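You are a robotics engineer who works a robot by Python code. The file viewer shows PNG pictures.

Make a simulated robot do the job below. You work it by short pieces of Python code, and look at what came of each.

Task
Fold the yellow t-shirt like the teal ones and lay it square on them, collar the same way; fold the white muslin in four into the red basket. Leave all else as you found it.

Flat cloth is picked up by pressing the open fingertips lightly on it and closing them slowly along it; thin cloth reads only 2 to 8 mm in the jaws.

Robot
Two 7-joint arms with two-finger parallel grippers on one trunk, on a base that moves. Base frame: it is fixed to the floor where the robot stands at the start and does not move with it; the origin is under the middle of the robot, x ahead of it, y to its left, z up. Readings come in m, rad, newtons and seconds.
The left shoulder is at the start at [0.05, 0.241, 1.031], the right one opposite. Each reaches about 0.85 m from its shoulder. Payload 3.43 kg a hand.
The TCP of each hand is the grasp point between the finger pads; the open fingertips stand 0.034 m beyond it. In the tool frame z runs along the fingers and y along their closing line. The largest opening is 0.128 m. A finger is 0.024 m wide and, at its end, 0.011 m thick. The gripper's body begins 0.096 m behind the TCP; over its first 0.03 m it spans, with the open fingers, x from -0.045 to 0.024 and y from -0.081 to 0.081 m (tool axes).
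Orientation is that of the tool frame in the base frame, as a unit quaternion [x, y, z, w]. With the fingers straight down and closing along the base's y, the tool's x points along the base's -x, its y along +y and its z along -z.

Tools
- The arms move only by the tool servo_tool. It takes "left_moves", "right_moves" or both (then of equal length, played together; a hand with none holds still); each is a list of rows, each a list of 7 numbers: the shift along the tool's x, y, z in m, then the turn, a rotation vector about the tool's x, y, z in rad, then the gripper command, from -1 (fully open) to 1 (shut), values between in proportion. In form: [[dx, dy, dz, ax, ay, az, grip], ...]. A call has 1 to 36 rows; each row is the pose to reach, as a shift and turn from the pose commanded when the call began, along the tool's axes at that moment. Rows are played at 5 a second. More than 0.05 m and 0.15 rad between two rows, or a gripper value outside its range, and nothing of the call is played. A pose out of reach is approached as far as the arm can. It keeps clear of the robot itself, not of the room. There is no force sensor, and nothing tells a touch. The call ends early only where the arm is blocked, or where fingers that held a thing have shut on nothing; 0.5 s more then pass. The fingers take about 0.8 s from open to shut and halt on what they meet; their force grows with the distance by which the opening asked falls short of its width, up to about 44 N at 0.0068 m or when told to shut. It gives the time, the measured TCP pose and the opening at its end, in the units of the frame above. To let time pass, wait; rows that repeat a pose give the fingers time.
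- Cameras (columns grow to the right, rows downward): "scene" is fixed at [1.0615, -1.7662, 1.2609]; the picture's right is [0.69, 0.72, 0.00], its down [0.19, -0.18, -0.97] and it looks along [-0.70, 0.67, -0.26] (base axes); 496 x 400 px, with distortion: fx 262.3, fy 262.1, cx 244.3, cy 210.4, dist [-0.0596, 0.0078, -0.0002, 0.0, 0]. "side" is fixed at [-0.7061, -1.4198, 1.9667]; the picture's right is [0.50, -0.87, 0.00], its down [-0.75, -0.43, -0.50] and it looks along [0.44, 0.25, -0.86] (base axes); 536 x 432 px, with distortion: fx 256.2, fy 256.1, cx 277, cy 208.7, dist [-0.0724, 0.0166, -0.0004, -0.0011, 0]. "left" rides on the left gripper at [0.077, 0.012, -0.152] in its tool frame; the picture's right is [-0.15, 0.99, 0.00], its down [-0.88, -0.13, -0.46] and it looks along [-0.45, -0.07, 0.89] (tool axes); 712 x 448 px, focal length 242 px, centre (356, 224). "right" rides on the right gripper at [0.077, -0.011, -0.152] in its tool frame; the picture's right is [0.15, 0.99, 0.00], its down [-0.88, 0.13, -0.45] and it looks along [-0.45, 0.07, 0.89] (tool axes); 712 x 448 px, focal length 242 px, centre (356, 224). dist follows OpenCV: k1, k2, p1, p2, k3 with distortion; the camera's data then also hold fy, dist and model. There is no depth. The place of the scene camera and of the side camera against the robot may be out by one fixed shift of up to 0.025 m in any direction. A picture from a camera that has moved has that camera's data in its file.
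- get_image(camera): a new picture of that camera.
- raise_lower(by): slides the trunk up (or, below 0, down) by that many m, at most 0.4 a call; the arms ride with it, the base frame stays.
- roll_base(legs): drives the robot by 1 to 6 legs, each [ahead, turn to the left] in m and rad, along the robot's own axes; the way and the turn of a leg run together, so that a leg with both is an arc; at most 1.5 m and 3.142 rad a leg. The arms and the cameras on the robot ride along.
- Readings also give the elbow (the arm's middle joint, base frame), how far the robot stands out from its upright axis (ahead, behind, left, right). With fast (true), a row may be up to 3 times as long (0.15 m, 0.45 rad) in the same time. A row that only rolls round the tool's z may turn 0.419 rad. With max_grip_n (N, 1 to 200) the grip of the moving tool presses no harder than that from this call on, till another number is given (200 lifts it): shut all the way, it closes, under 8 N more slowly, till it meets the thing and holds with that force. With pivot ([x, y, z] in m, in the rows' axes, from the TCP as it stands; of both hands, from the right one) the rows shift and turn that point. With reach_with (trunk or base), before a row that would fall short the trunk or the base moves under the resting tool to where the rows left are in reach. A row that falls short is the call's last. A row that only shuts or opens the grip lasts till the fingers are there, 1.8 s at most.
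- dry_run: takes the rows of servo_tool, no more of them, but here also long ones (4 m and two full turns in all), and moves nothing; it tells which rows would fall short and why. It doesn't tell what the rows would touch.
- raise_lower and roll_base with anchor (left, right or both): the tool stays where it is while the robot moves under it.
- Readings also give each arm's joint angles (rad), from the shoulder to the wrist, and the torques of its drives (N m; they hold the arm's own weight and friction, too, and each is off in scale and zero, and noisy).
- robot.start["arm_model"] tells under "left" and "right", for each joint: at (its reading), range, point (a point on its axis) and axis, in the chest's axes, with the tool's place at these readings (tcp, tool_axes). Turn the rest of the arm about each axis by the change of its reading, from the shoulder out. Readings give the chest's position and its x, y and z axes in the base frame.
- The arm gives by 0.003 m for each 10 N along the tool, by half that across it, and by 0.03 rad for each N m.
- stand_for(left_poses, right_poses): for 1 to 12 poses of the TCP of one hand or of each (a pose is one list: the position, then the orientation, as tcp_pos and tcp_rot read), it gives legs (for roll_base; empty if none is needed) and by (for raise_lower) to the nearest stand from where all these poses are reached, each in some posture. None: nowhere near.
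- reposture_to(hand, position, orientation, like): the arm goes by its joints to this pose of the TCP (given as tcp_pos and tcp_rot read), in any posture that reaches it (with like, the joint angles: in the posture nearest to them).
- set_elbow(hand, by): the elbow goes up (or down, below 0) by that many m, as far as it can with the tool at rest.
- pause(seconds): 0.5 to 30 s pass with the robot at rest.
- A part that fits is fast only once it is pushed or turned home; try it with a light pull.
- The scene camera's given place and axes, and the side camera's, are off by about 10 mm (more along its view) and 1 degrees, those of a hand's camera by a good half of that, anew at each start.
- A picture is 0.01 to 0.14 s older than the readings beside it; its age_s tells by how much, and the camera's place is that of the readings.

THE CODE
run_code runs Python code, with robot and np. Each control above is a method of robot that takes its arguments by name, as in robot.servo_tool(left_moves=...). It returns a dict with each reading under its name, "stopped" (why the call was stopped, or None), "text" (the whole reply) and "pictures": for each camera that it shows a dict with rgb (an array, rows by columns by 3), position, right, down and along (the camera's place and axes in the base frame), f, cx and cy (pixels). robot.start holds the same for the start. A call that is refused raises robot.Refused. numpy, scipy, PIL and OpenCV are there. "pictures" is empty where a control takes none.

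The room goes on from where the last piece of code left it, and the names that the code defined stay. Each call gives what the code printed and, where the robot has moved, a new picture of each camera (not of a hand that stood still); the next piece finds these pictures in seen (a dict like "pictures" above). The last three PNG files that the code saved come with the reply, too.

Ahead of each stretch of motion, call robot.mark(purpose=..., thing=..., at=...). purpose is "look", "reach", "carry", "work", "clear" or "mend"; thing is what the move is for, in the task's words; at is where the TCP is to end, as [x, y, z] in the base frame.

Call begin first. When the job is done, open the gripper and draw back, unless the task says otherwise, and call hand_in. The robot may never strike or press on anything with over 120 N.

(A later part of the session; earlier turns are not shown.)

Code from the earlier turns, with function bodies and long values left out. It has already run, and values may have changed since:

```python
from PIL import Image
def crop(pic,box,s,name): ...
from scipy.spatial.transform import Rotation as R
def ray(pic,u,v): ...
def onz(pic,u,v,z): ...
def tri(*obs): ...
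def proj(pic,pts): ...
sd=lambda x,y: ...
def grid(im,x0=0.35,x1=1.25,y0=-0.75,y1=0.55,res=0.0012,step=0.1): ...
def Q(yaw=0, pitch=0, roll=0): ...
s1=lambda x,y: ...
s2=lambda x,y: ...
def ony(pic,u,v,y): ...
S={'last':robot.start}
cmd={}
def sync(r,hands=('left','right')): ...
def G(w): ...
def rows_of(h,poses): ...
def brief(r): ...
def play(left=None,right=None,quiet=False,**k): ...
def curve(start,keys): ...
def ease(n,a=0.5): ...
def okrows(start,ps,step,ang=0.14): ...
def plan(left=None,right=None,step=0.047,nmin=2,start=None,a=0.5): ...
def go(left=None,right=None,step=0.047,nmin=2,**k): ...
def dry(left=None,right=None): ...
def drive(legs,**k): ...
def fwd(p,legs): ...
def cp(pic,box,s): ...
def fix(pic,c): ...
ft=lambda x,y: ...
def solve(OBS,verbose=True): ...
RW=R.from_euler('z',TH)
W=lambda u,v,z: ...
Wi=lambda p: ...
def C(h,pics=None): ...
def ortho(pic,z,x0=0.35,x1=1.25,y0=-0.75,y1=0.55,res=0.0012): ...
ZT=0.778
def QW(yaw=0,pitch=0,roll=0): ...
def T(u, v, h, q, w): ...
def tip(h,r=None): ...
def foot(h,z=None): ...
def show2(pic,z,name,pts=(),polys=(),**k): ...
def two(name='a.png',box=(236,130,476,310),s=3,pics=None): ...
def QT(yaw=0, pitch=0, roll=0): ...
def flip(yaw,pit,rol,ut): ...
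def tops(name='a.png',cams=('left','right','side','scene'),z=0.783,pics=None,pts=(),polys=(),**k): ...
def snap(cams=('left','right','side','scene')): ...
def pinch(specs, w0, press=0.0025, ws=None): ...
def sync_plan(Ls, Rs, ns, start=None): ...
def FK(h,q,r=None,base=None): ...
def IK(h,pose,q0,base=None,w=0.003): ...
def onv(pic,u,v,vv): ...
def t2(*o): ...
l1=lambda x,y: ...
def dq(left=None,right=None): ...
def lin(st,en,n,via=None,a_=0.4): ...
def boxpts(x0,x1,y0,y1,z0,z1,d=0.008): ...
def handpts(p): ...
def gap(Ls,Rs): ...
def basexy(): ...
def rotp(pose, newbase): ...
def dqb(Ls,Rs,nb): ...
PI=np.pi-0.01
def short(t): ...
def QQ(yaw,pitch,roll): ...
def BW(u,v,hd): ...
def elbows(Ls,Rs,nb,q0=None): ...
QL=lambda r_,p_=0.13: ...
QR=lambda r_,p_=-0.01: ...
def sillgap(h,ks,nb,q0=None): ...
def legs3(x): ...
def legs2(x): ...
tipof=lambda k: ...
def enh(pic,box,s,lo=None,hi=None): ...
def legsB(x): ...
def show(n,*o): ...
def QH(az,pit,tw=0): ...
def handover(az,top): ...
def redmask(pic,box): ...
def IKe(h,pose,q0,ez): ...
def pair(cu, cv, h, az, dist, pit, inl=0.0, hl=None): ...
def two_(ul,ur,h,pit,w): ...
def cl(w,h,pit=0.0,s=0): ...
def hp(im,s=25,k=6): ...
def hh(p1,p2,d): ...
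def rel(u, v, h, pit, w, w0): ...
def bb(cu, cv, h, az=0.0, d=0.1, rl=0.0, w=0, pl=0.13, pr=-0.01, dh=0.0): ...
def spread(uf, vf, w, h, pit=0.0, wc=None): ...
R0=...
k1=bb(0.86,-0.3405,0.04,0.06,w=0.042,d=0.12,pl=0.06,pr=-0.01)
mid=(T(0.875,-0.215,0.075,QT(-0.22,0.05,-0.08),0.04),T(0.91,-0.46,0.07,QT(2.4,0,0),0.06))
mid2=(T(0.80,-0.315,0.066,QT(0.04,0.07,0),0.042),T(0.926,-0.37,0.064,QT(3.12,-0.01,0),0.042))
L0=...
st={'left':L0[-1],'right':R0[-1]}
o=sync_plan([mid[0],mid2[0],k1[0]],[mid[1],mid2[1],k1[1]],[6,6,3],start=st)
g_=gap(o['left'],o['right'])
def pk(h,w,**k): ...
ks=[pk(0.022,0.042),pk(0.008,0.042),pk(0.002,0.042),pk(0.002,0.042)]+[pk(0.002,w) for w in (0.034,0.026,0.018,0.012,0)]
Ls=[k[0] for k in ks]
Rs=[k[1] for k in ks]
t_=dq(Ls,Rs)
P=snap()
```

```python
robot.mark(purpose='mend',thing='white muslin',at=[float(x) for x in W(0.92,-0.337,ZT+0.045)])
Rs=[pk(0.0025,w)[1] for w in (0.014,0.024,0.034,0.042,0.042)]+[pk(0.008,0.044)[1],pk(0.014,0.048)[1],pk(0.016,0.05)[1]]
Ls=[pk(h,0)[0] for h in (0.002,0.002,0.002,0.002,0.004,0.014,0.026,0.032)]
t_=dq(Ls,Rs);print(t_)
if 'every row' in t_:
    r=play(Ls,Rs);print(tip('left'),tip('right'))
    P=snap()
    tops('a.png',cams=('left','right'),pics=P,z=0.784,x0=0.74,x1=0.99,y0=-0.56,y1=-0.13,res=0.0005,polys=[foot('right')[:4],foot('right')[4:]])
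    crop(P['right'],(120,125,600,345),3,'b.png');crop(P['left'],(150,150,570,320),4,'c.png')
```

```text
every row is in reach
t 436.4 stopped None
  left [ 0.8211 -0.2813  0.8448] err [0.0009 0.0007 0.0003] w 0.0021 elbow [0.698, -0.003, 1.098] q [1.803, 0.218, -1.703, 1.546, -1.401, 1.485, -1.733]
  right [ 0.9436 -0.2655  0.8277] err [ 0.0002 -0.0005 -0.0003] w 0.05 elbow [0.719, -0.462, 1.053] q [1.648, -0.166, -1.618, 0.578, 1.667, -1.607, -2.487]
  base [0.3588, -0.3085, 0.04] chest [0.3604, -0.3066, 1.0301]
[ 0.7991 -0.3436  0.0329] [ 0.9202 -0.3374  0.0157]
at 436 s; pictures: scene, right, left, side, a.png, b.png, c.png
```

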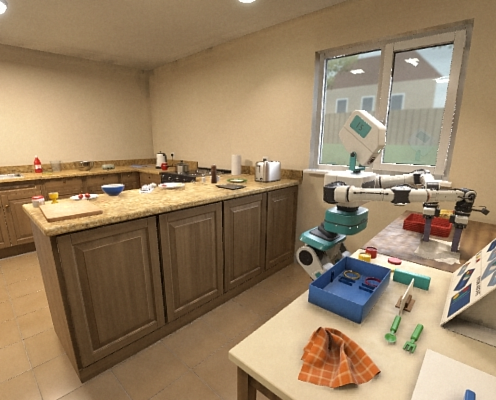

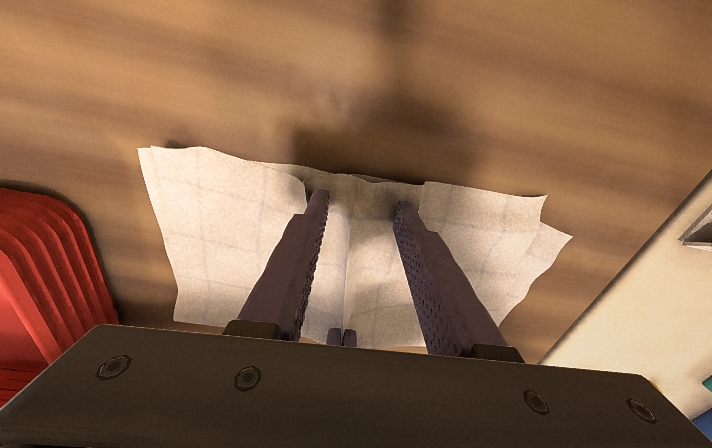

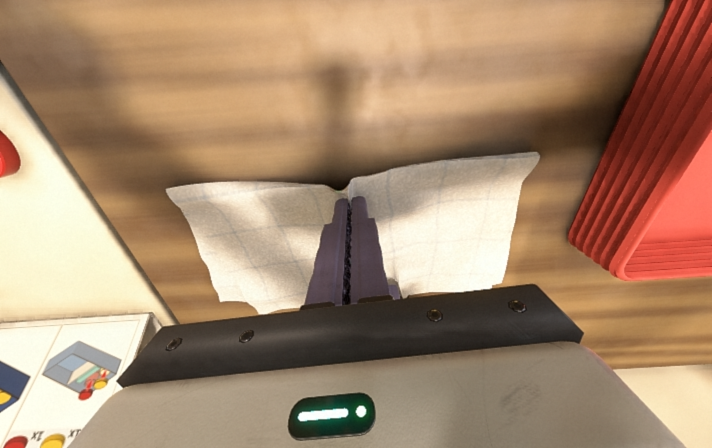

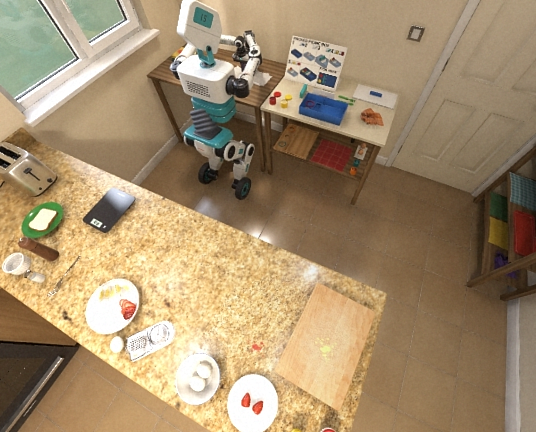

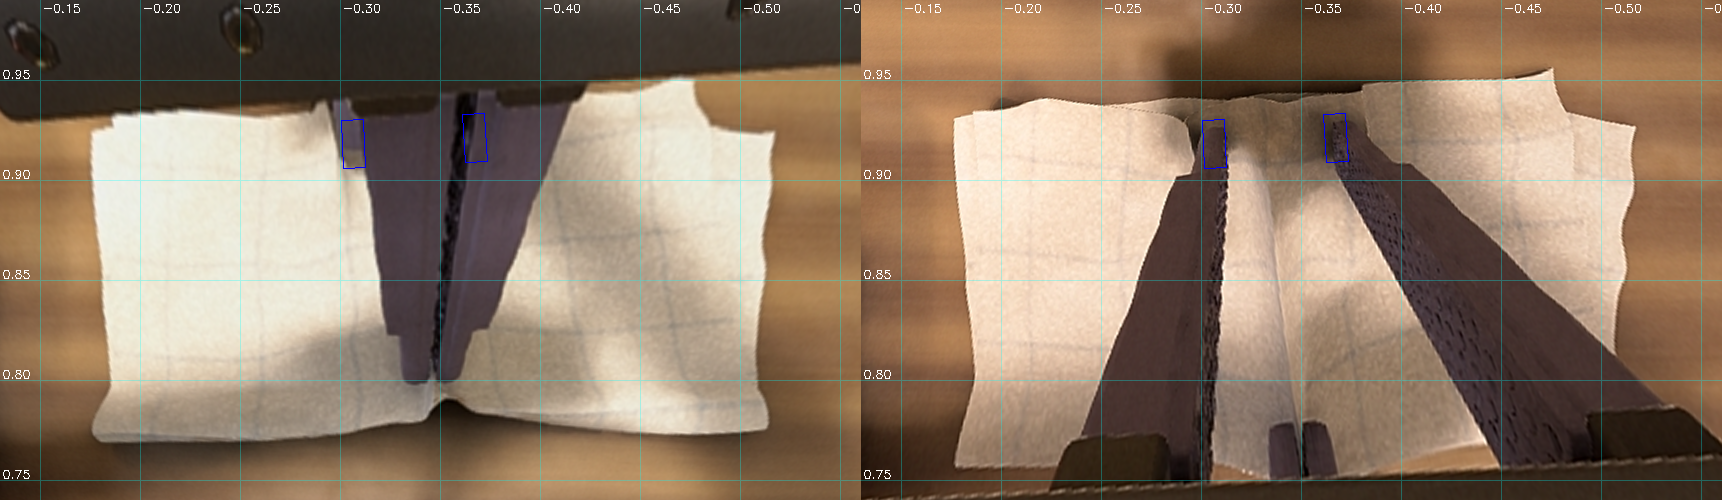

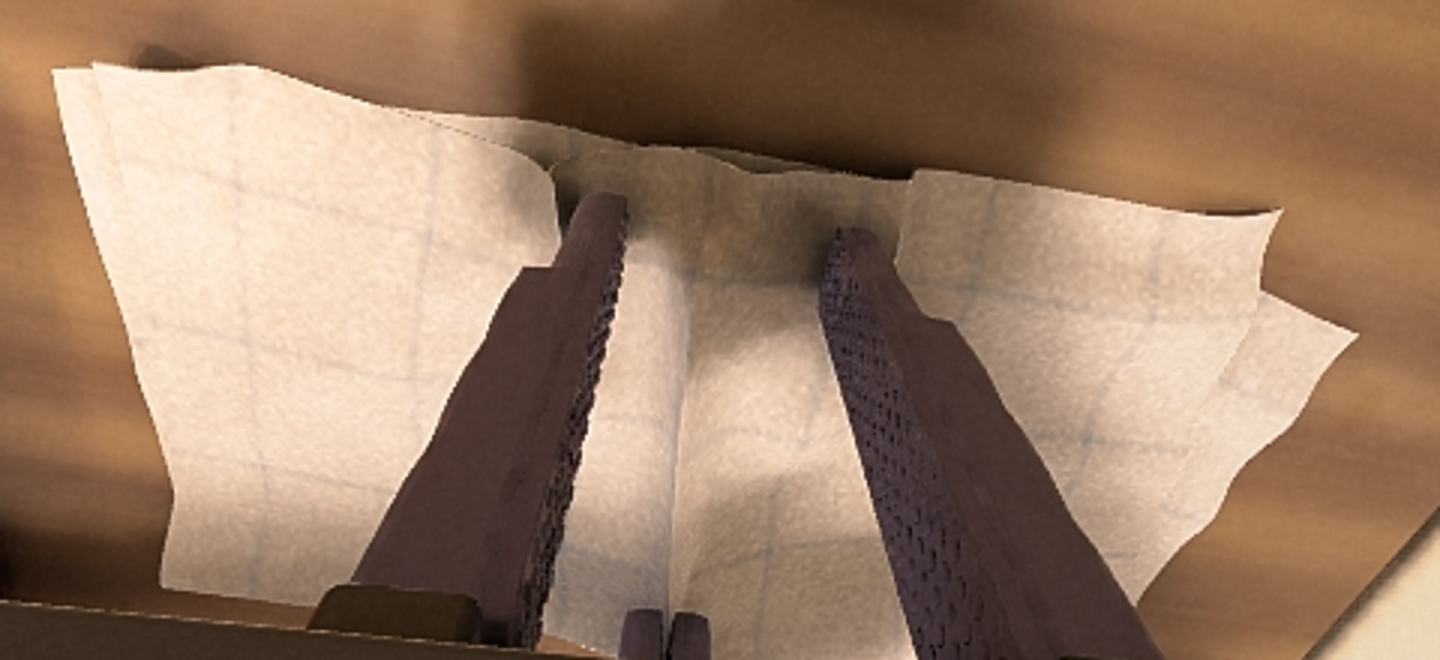

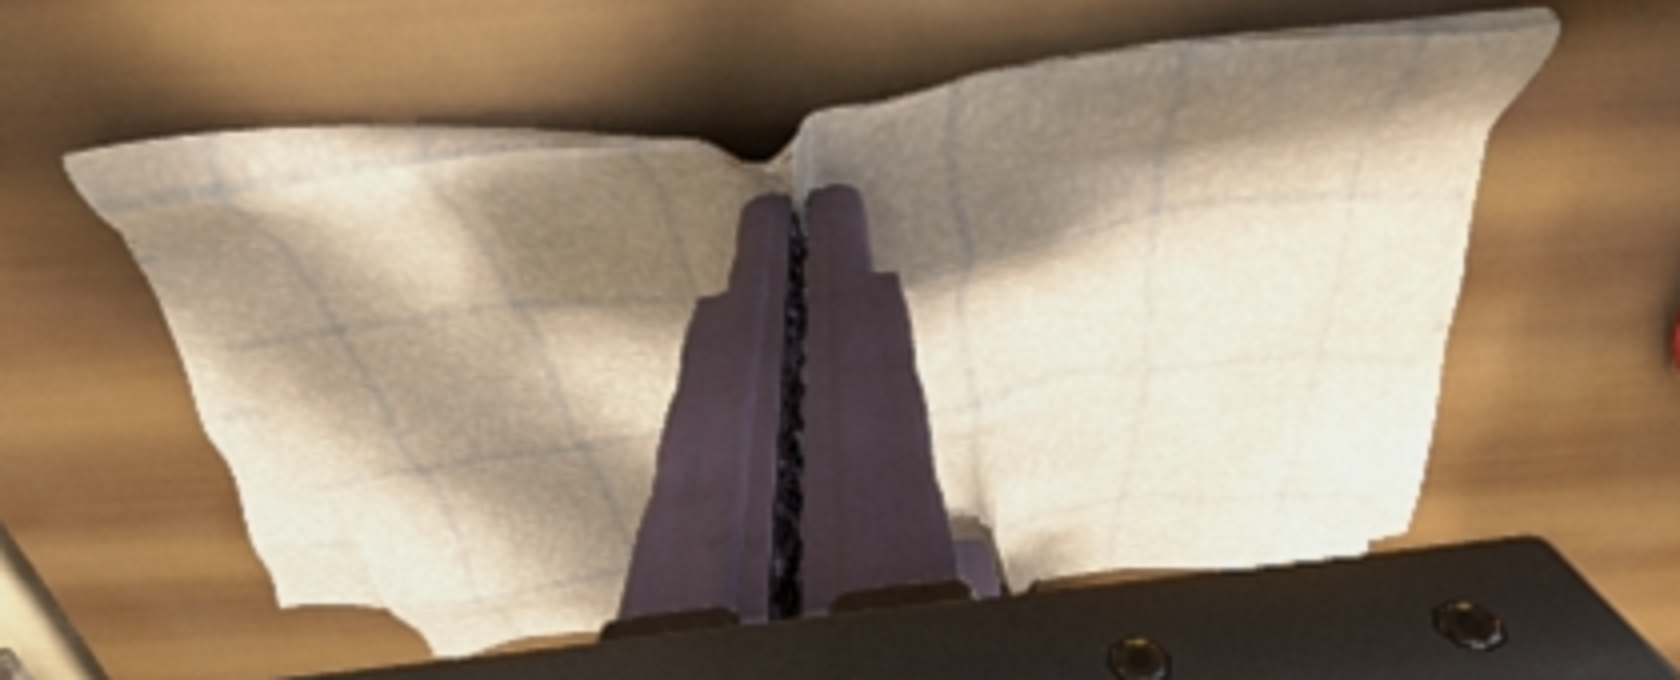

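```python
def fk(h,w,u=0.914,v=-0.339): return T(u,v,h,RW*R.from_euler('z',0.06)*RW.inv()*QT(PI,-0.005,0),w)
Rs=[fk(0.007,0.05),fk(0.0015,0.05),fk(0.0015,0.05)]+[fk(0.0015,w) for w in (0.043,0.036,0.029,0.029)]
print(gap([cmd['left']]*len(Rs),Rs))
t_=dq(right=Rs);print(t_)
if 'every row' in t_:
    r=play(right=Rs);print(tip('right'))
    P=snap()
    tops('a.png',cams=('right',),pics=P,z=0.784,x0=0.8,x1=0.99,y0=-0.56,y1=-0.13,res=0.0003)
    crop(P['right'],(270,140,470,260),7,'b.png')
```

```text
[0.034 0.034 0.034 0.034 0.034 0.034 0.034]
every row is in reach
t 439.2 stopped None
  left [ 0.8208 -0.2815  0.8446] err [0.0006 0.0005 0.0001] w 0.0021 elbow [0.698, -0.004, 1.098] q [1.801, 0.218, -1.703, 1.546, -1.401, 1.485, -1.733]
  right [ 0.938  -0.2677  0.8157] err [ 0.0005 -0.      0.0022] w 0.0291 elbow [0.723, -0.476, 1.047] q [1.628, -0.119, -1.618, 0.674, 1.651, -1.585, -2.436]
  base [0.3588, -0.3085, 0.04] chest [0.3601, -0.3066, 1.0301]
[ 0.9145 -0.3391  0.0037]
at 439 s; pictures: scene, right, side, a.png, b.png
```

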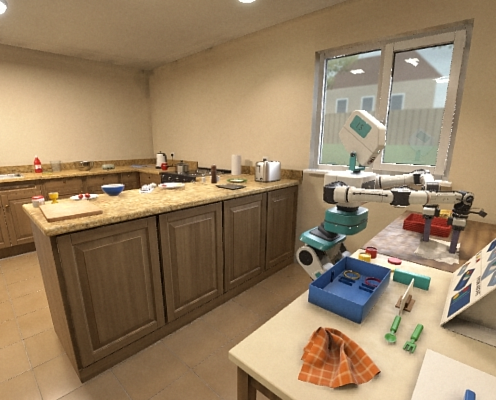

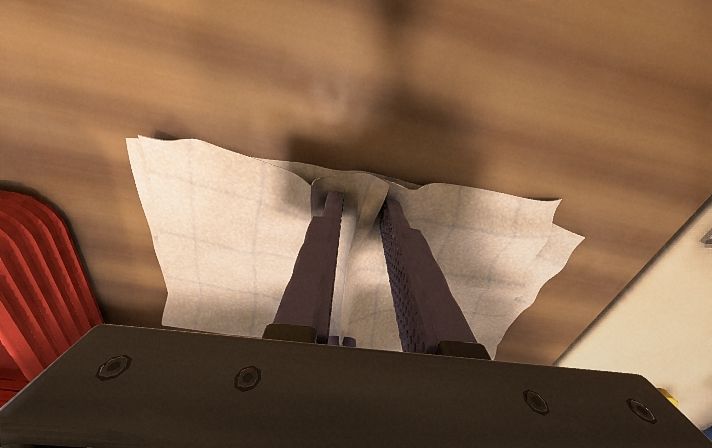

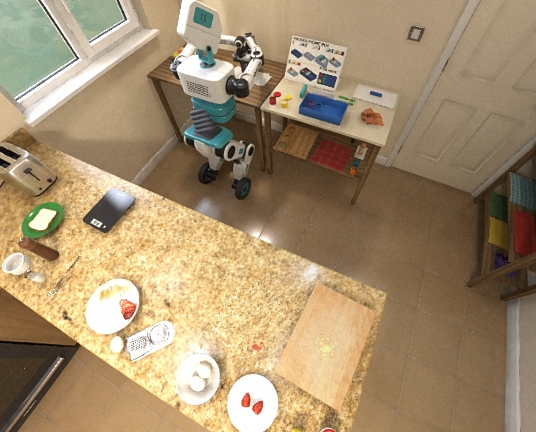

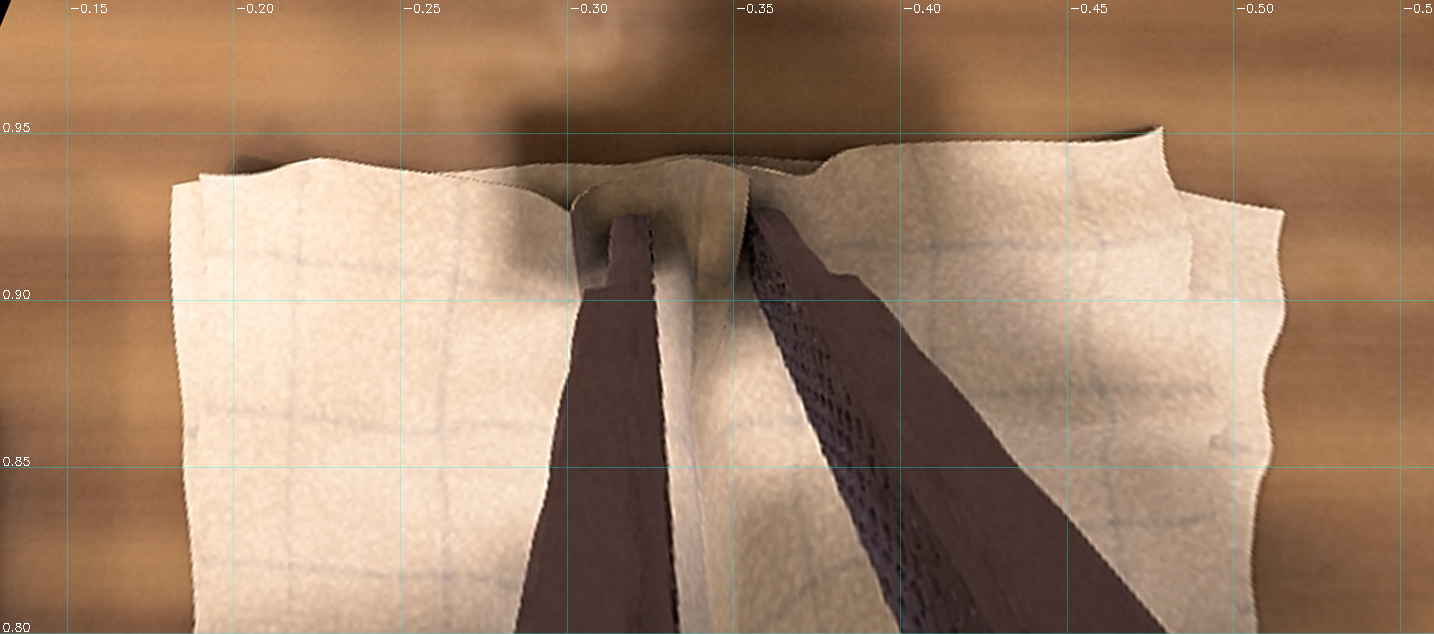

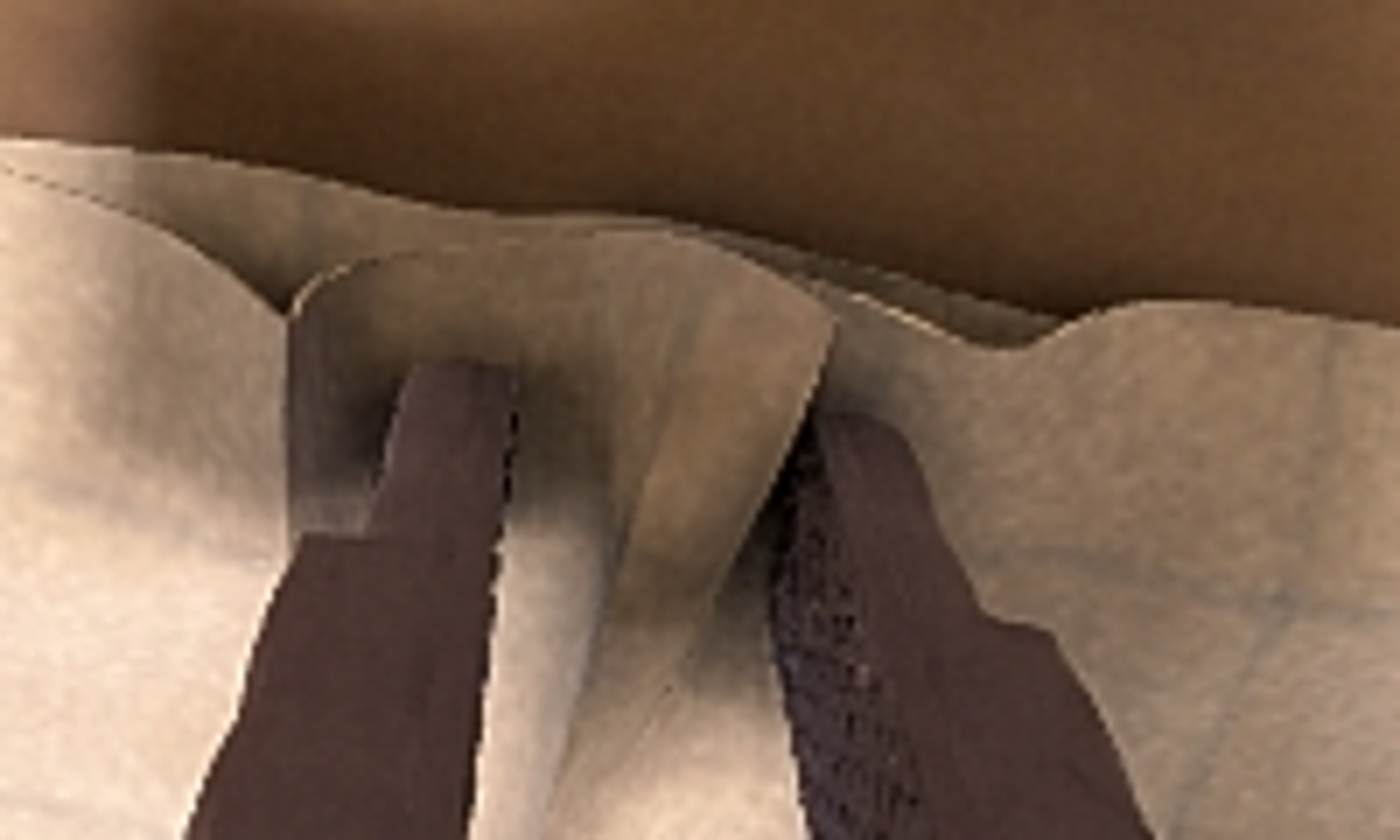

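```python
Zq=RW*R.from_euler('z',0.06)*RW.inv()
def nk(u,h,pit=0.06,v=-0.344): return T(u,v,h,Zq*QT(0,pit,0),0)
Rs=[fk(0.012,0.032),fk(0.03,0.04),fk(0.045,0.048),fk(0.05,0.05,0.913),fk(0.052,0.05,0.911),fk(0.052,0.05,0.91)]
Ls=[nk(0.798,0.034),nk(0.797,0.042,0.07),nk(0.795,0.055,0.08),nk(0.793,0.068,0.09),nk(0.791,0.078,0.1),nk(0.79,0.082,0.1)]
print(gap(Ls,Rs))
t_=dq(Ls,Rs);print(t_)
if 'every row' in t_:
    r=play(Ls,Rs)
    P=snap()
    tops('a.png',cams=('left','right'),pics=P,z=0.784,x0=0.72,x1=0.97,y0=-0.56,y1=-0.13,res=0.0005,polys=[foot('right')[:4],foot('right')[4:]])
    crop(P['right'],(150,130,560,350),4,'b.png');crop(P['scene'],(400,210,470,272),14,'c.png')
```

```text
[0.034 0.037 0.04  0.042 0.043 0.043]
every row is in reach
t 440.9 stopped None
  left [ 0.8116 -0.2832  0.894 ] err [ 0.0008 -0.0005  0.0002] w 0.0021 elbow [0.69, -0.004, 1.125] q [1.89, 0.218, -1.648, 1.576, -1.361, 1.557, -1.698]
  right [ 0.9343 -0.2681  0.8643] err [ 0.0008 -0.0001  0.0003] w 0.0509 elbow [0.721, -0.477, 1.07] q [1.702, -0.117, -1.566, 0.679, 1.662, -1.667, -2.431]
  base [0.3588, -0.3085, 0.04] chest [0.3604, -0.3066, 1.0301]
at 441 s; pictures: scene, right, left, side, a.png, b.png, c.png
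```

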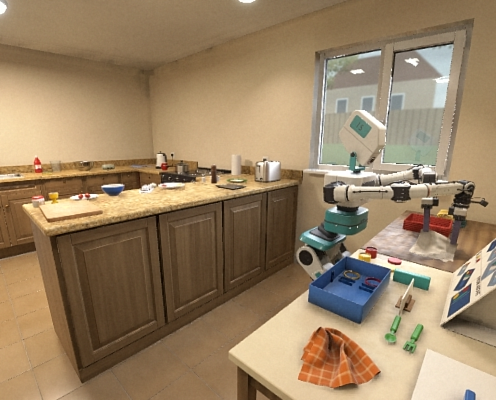

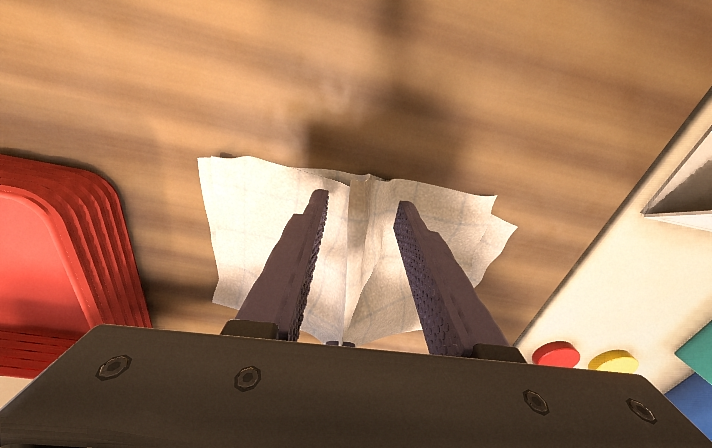

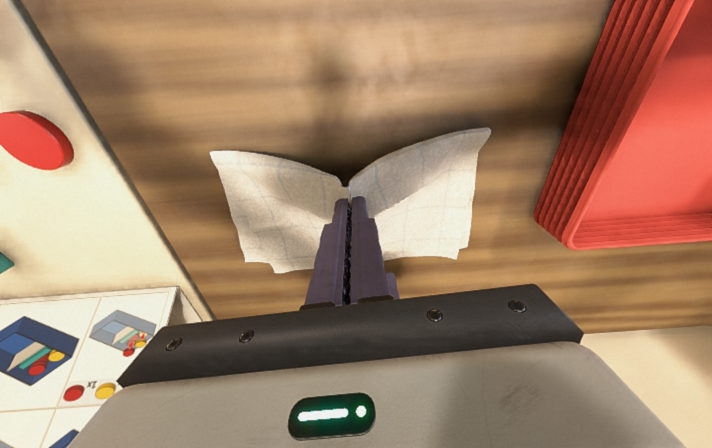

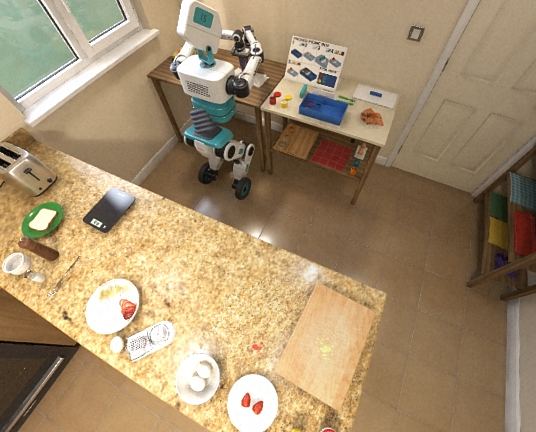

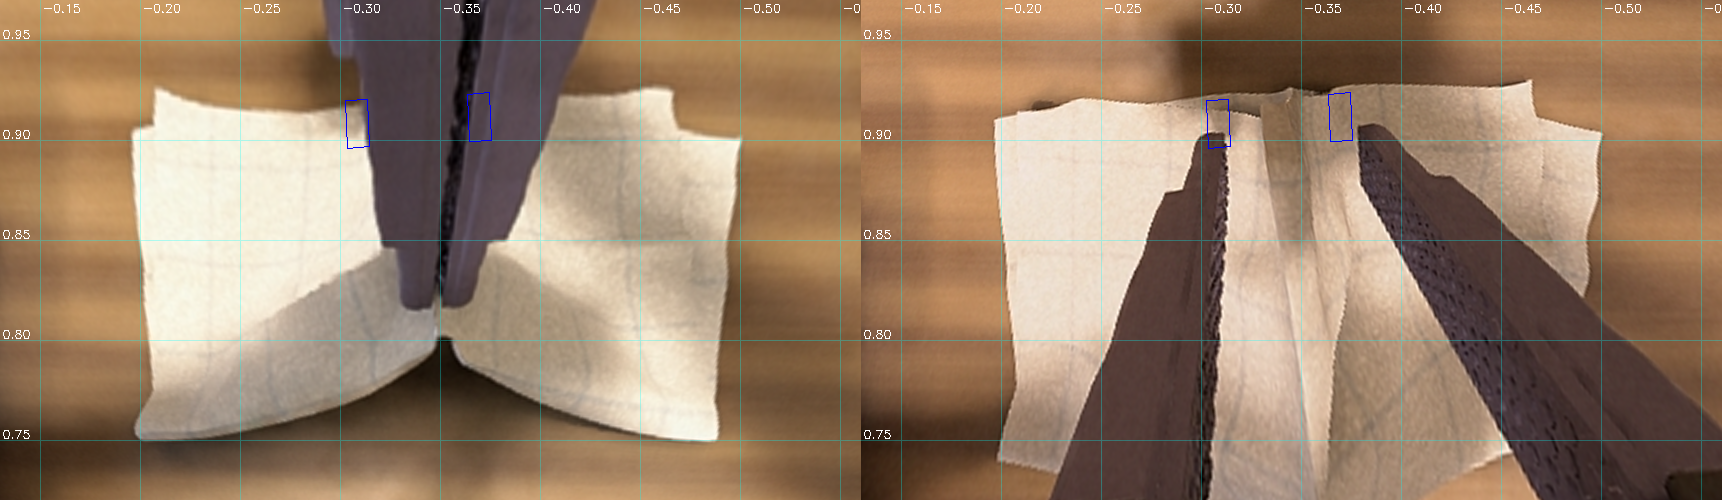

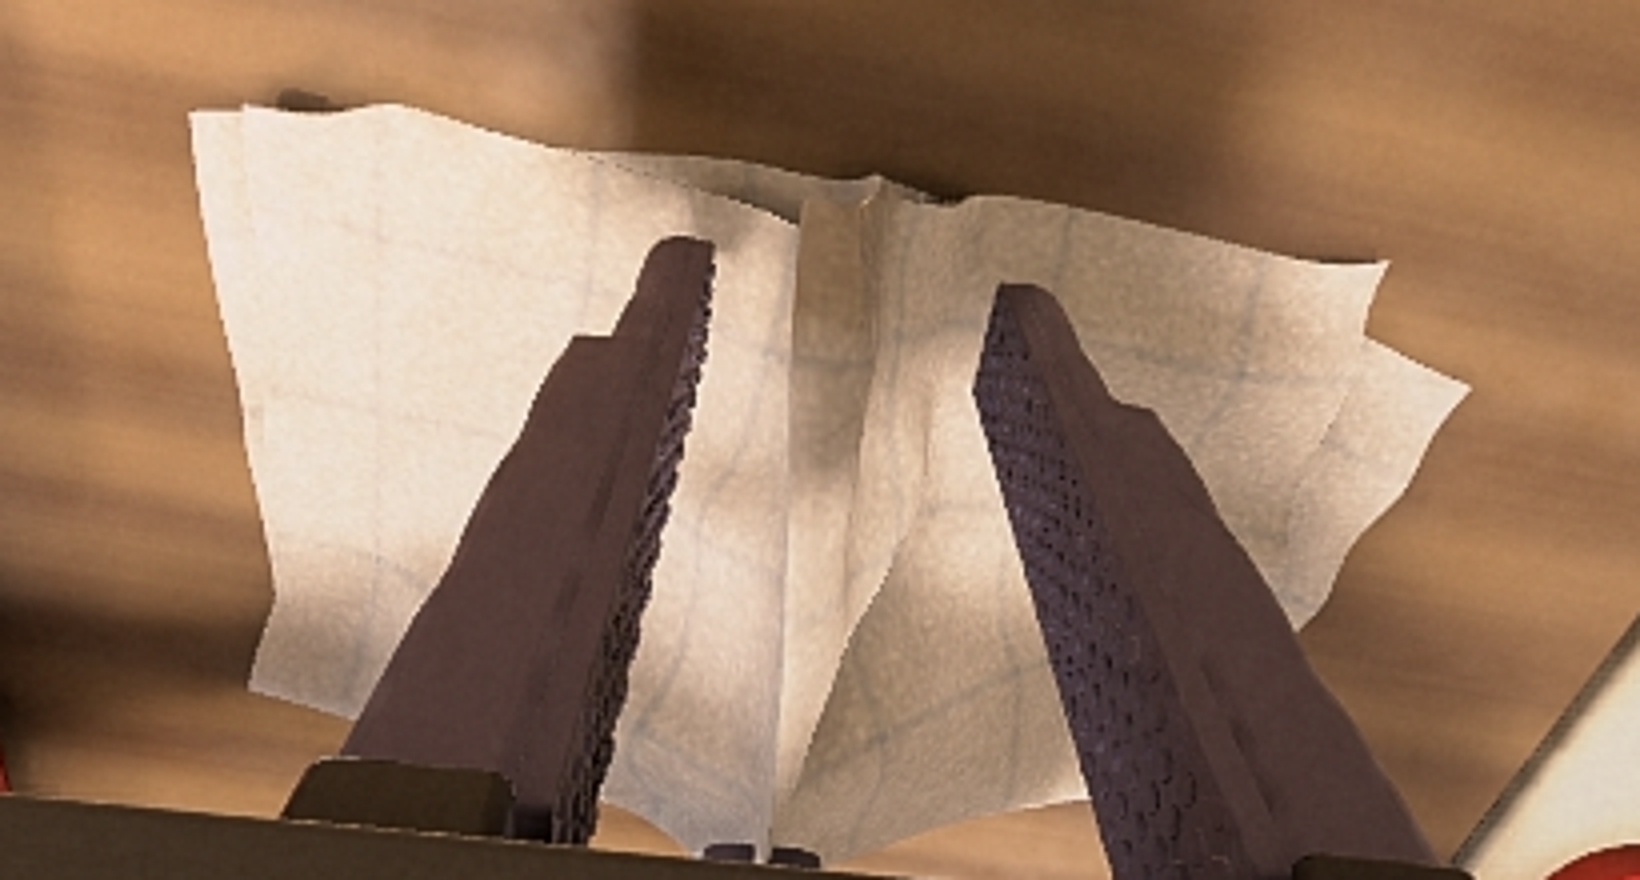

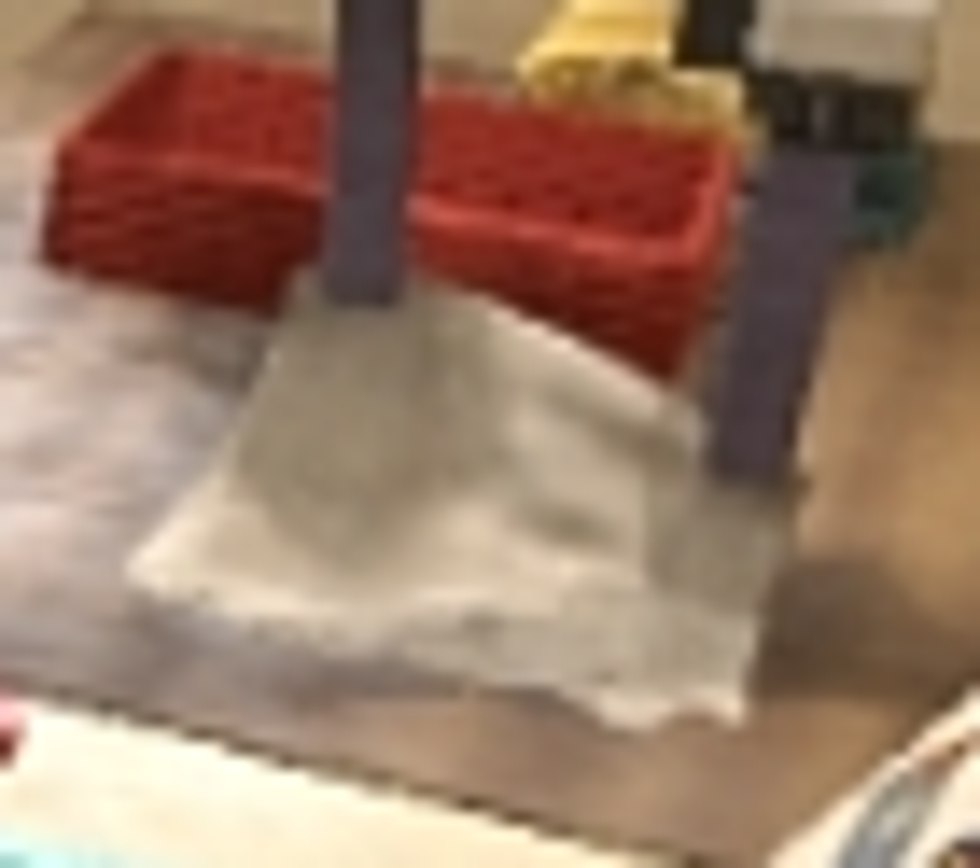

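```python
crop(P['right'],(320,160,420,250),11,'a.png');Image.fromarray(enh(P['right'],(200,150,520,345),5,90,250)).save('b.png')
print(Wi(P['right']['position'])-[0,0,ZT])
Image.fromarray(enh(P['left'],(200,120,500,285),5,110,255)).save('c.png')
```

```text
[ 0.9872 -0.3242  0.2386]
at 441 s; pictures: a.png, b.png, c.png
```

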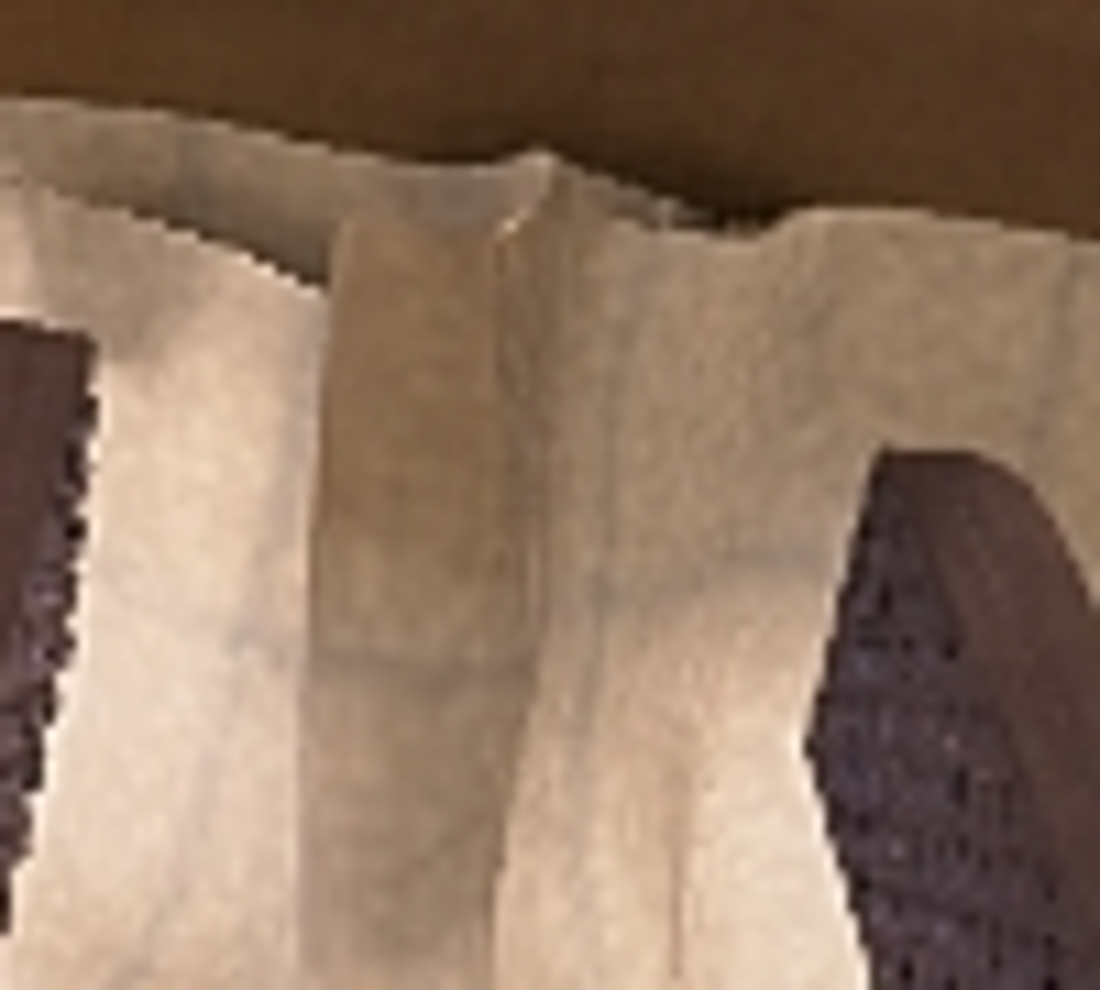

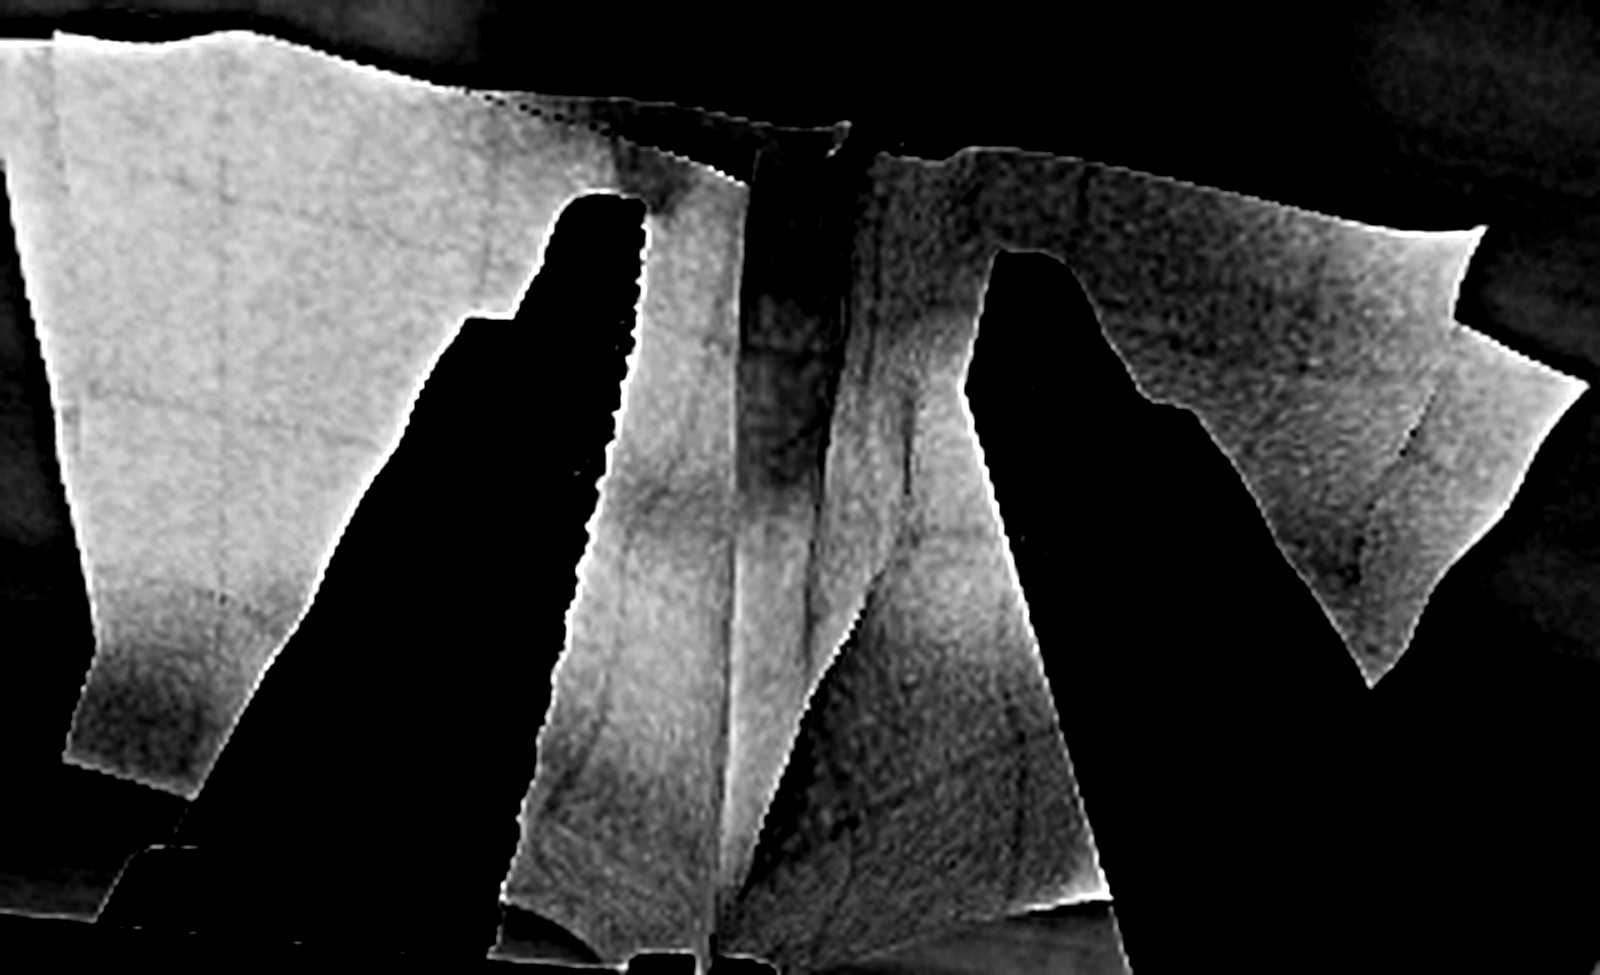

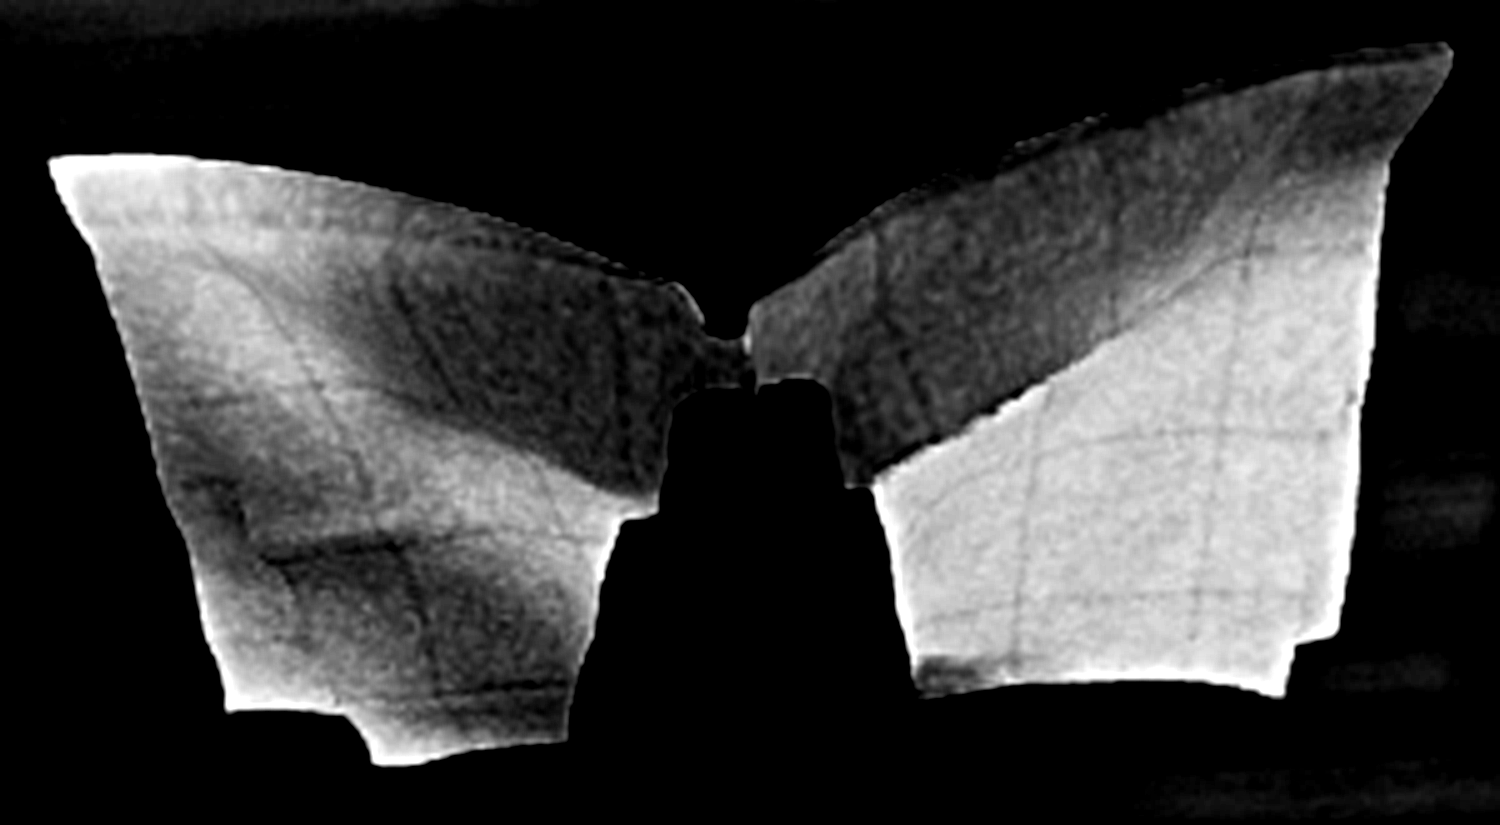

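```python
uu,vv=0.904,-0.343
Rs=[fk(0.04,0.04,0.906,-0.342),fk(0.024,0.035,uu,vv),fk(0.01,0.034,uu,vv),fk(0.003,0.034,uu,vv),fk(0.003,0.034,uu,vv)]+[fk(0.003,w,uu,vv) for w in (0.026,0.018,0.012,0)]
print(gap([cmd['left']]*len(Rs),Rs))
t_=dq(right=Rs);print(t_)
if 'every row' in t_:
    r=play(right=Rs);print(tip('right'))
    P=snap()
    tops('a.png',cams=('left','right'),pics=P,z=0.784,x0=0.72,x1=0.97,y0=-0.56,y1=-0.13,res=0.0005)
    crop(P['right'],(300,150,430,250),9,'b.png')
```

```text
[0.039 0.037 0.038 0.038 0.038 0.038 0.038 0.038 0.038]
every row is in reach
t 445.1 stopped None
  left [ 0.8115 -0.2832  0.8938] err [ 0.0007 -0.0005 -0.    ] w 0.0021 elbow [0.69, -0.004, 1.125] q [1.888, 0.218, -1.649, 1.576, -1.363, 1.555, -1.698]
  right [ 0.9284 -0.2724  0.8161] err [0.0005 0.     0.0011] w 0.0086 elbow [0.723, -0.489, 1.071] q [1.719, -0.08, -1.829, 0.785, 1.864, -1.496, -2.395]
  base [0.3588, -0.3085, 0.04] chest [0.3602, -0.3066, 1.0309]
[ 0.9046 -0.3432  0.0041]
at 445 s; pictures: scene, right, side, a.png, b.png
```

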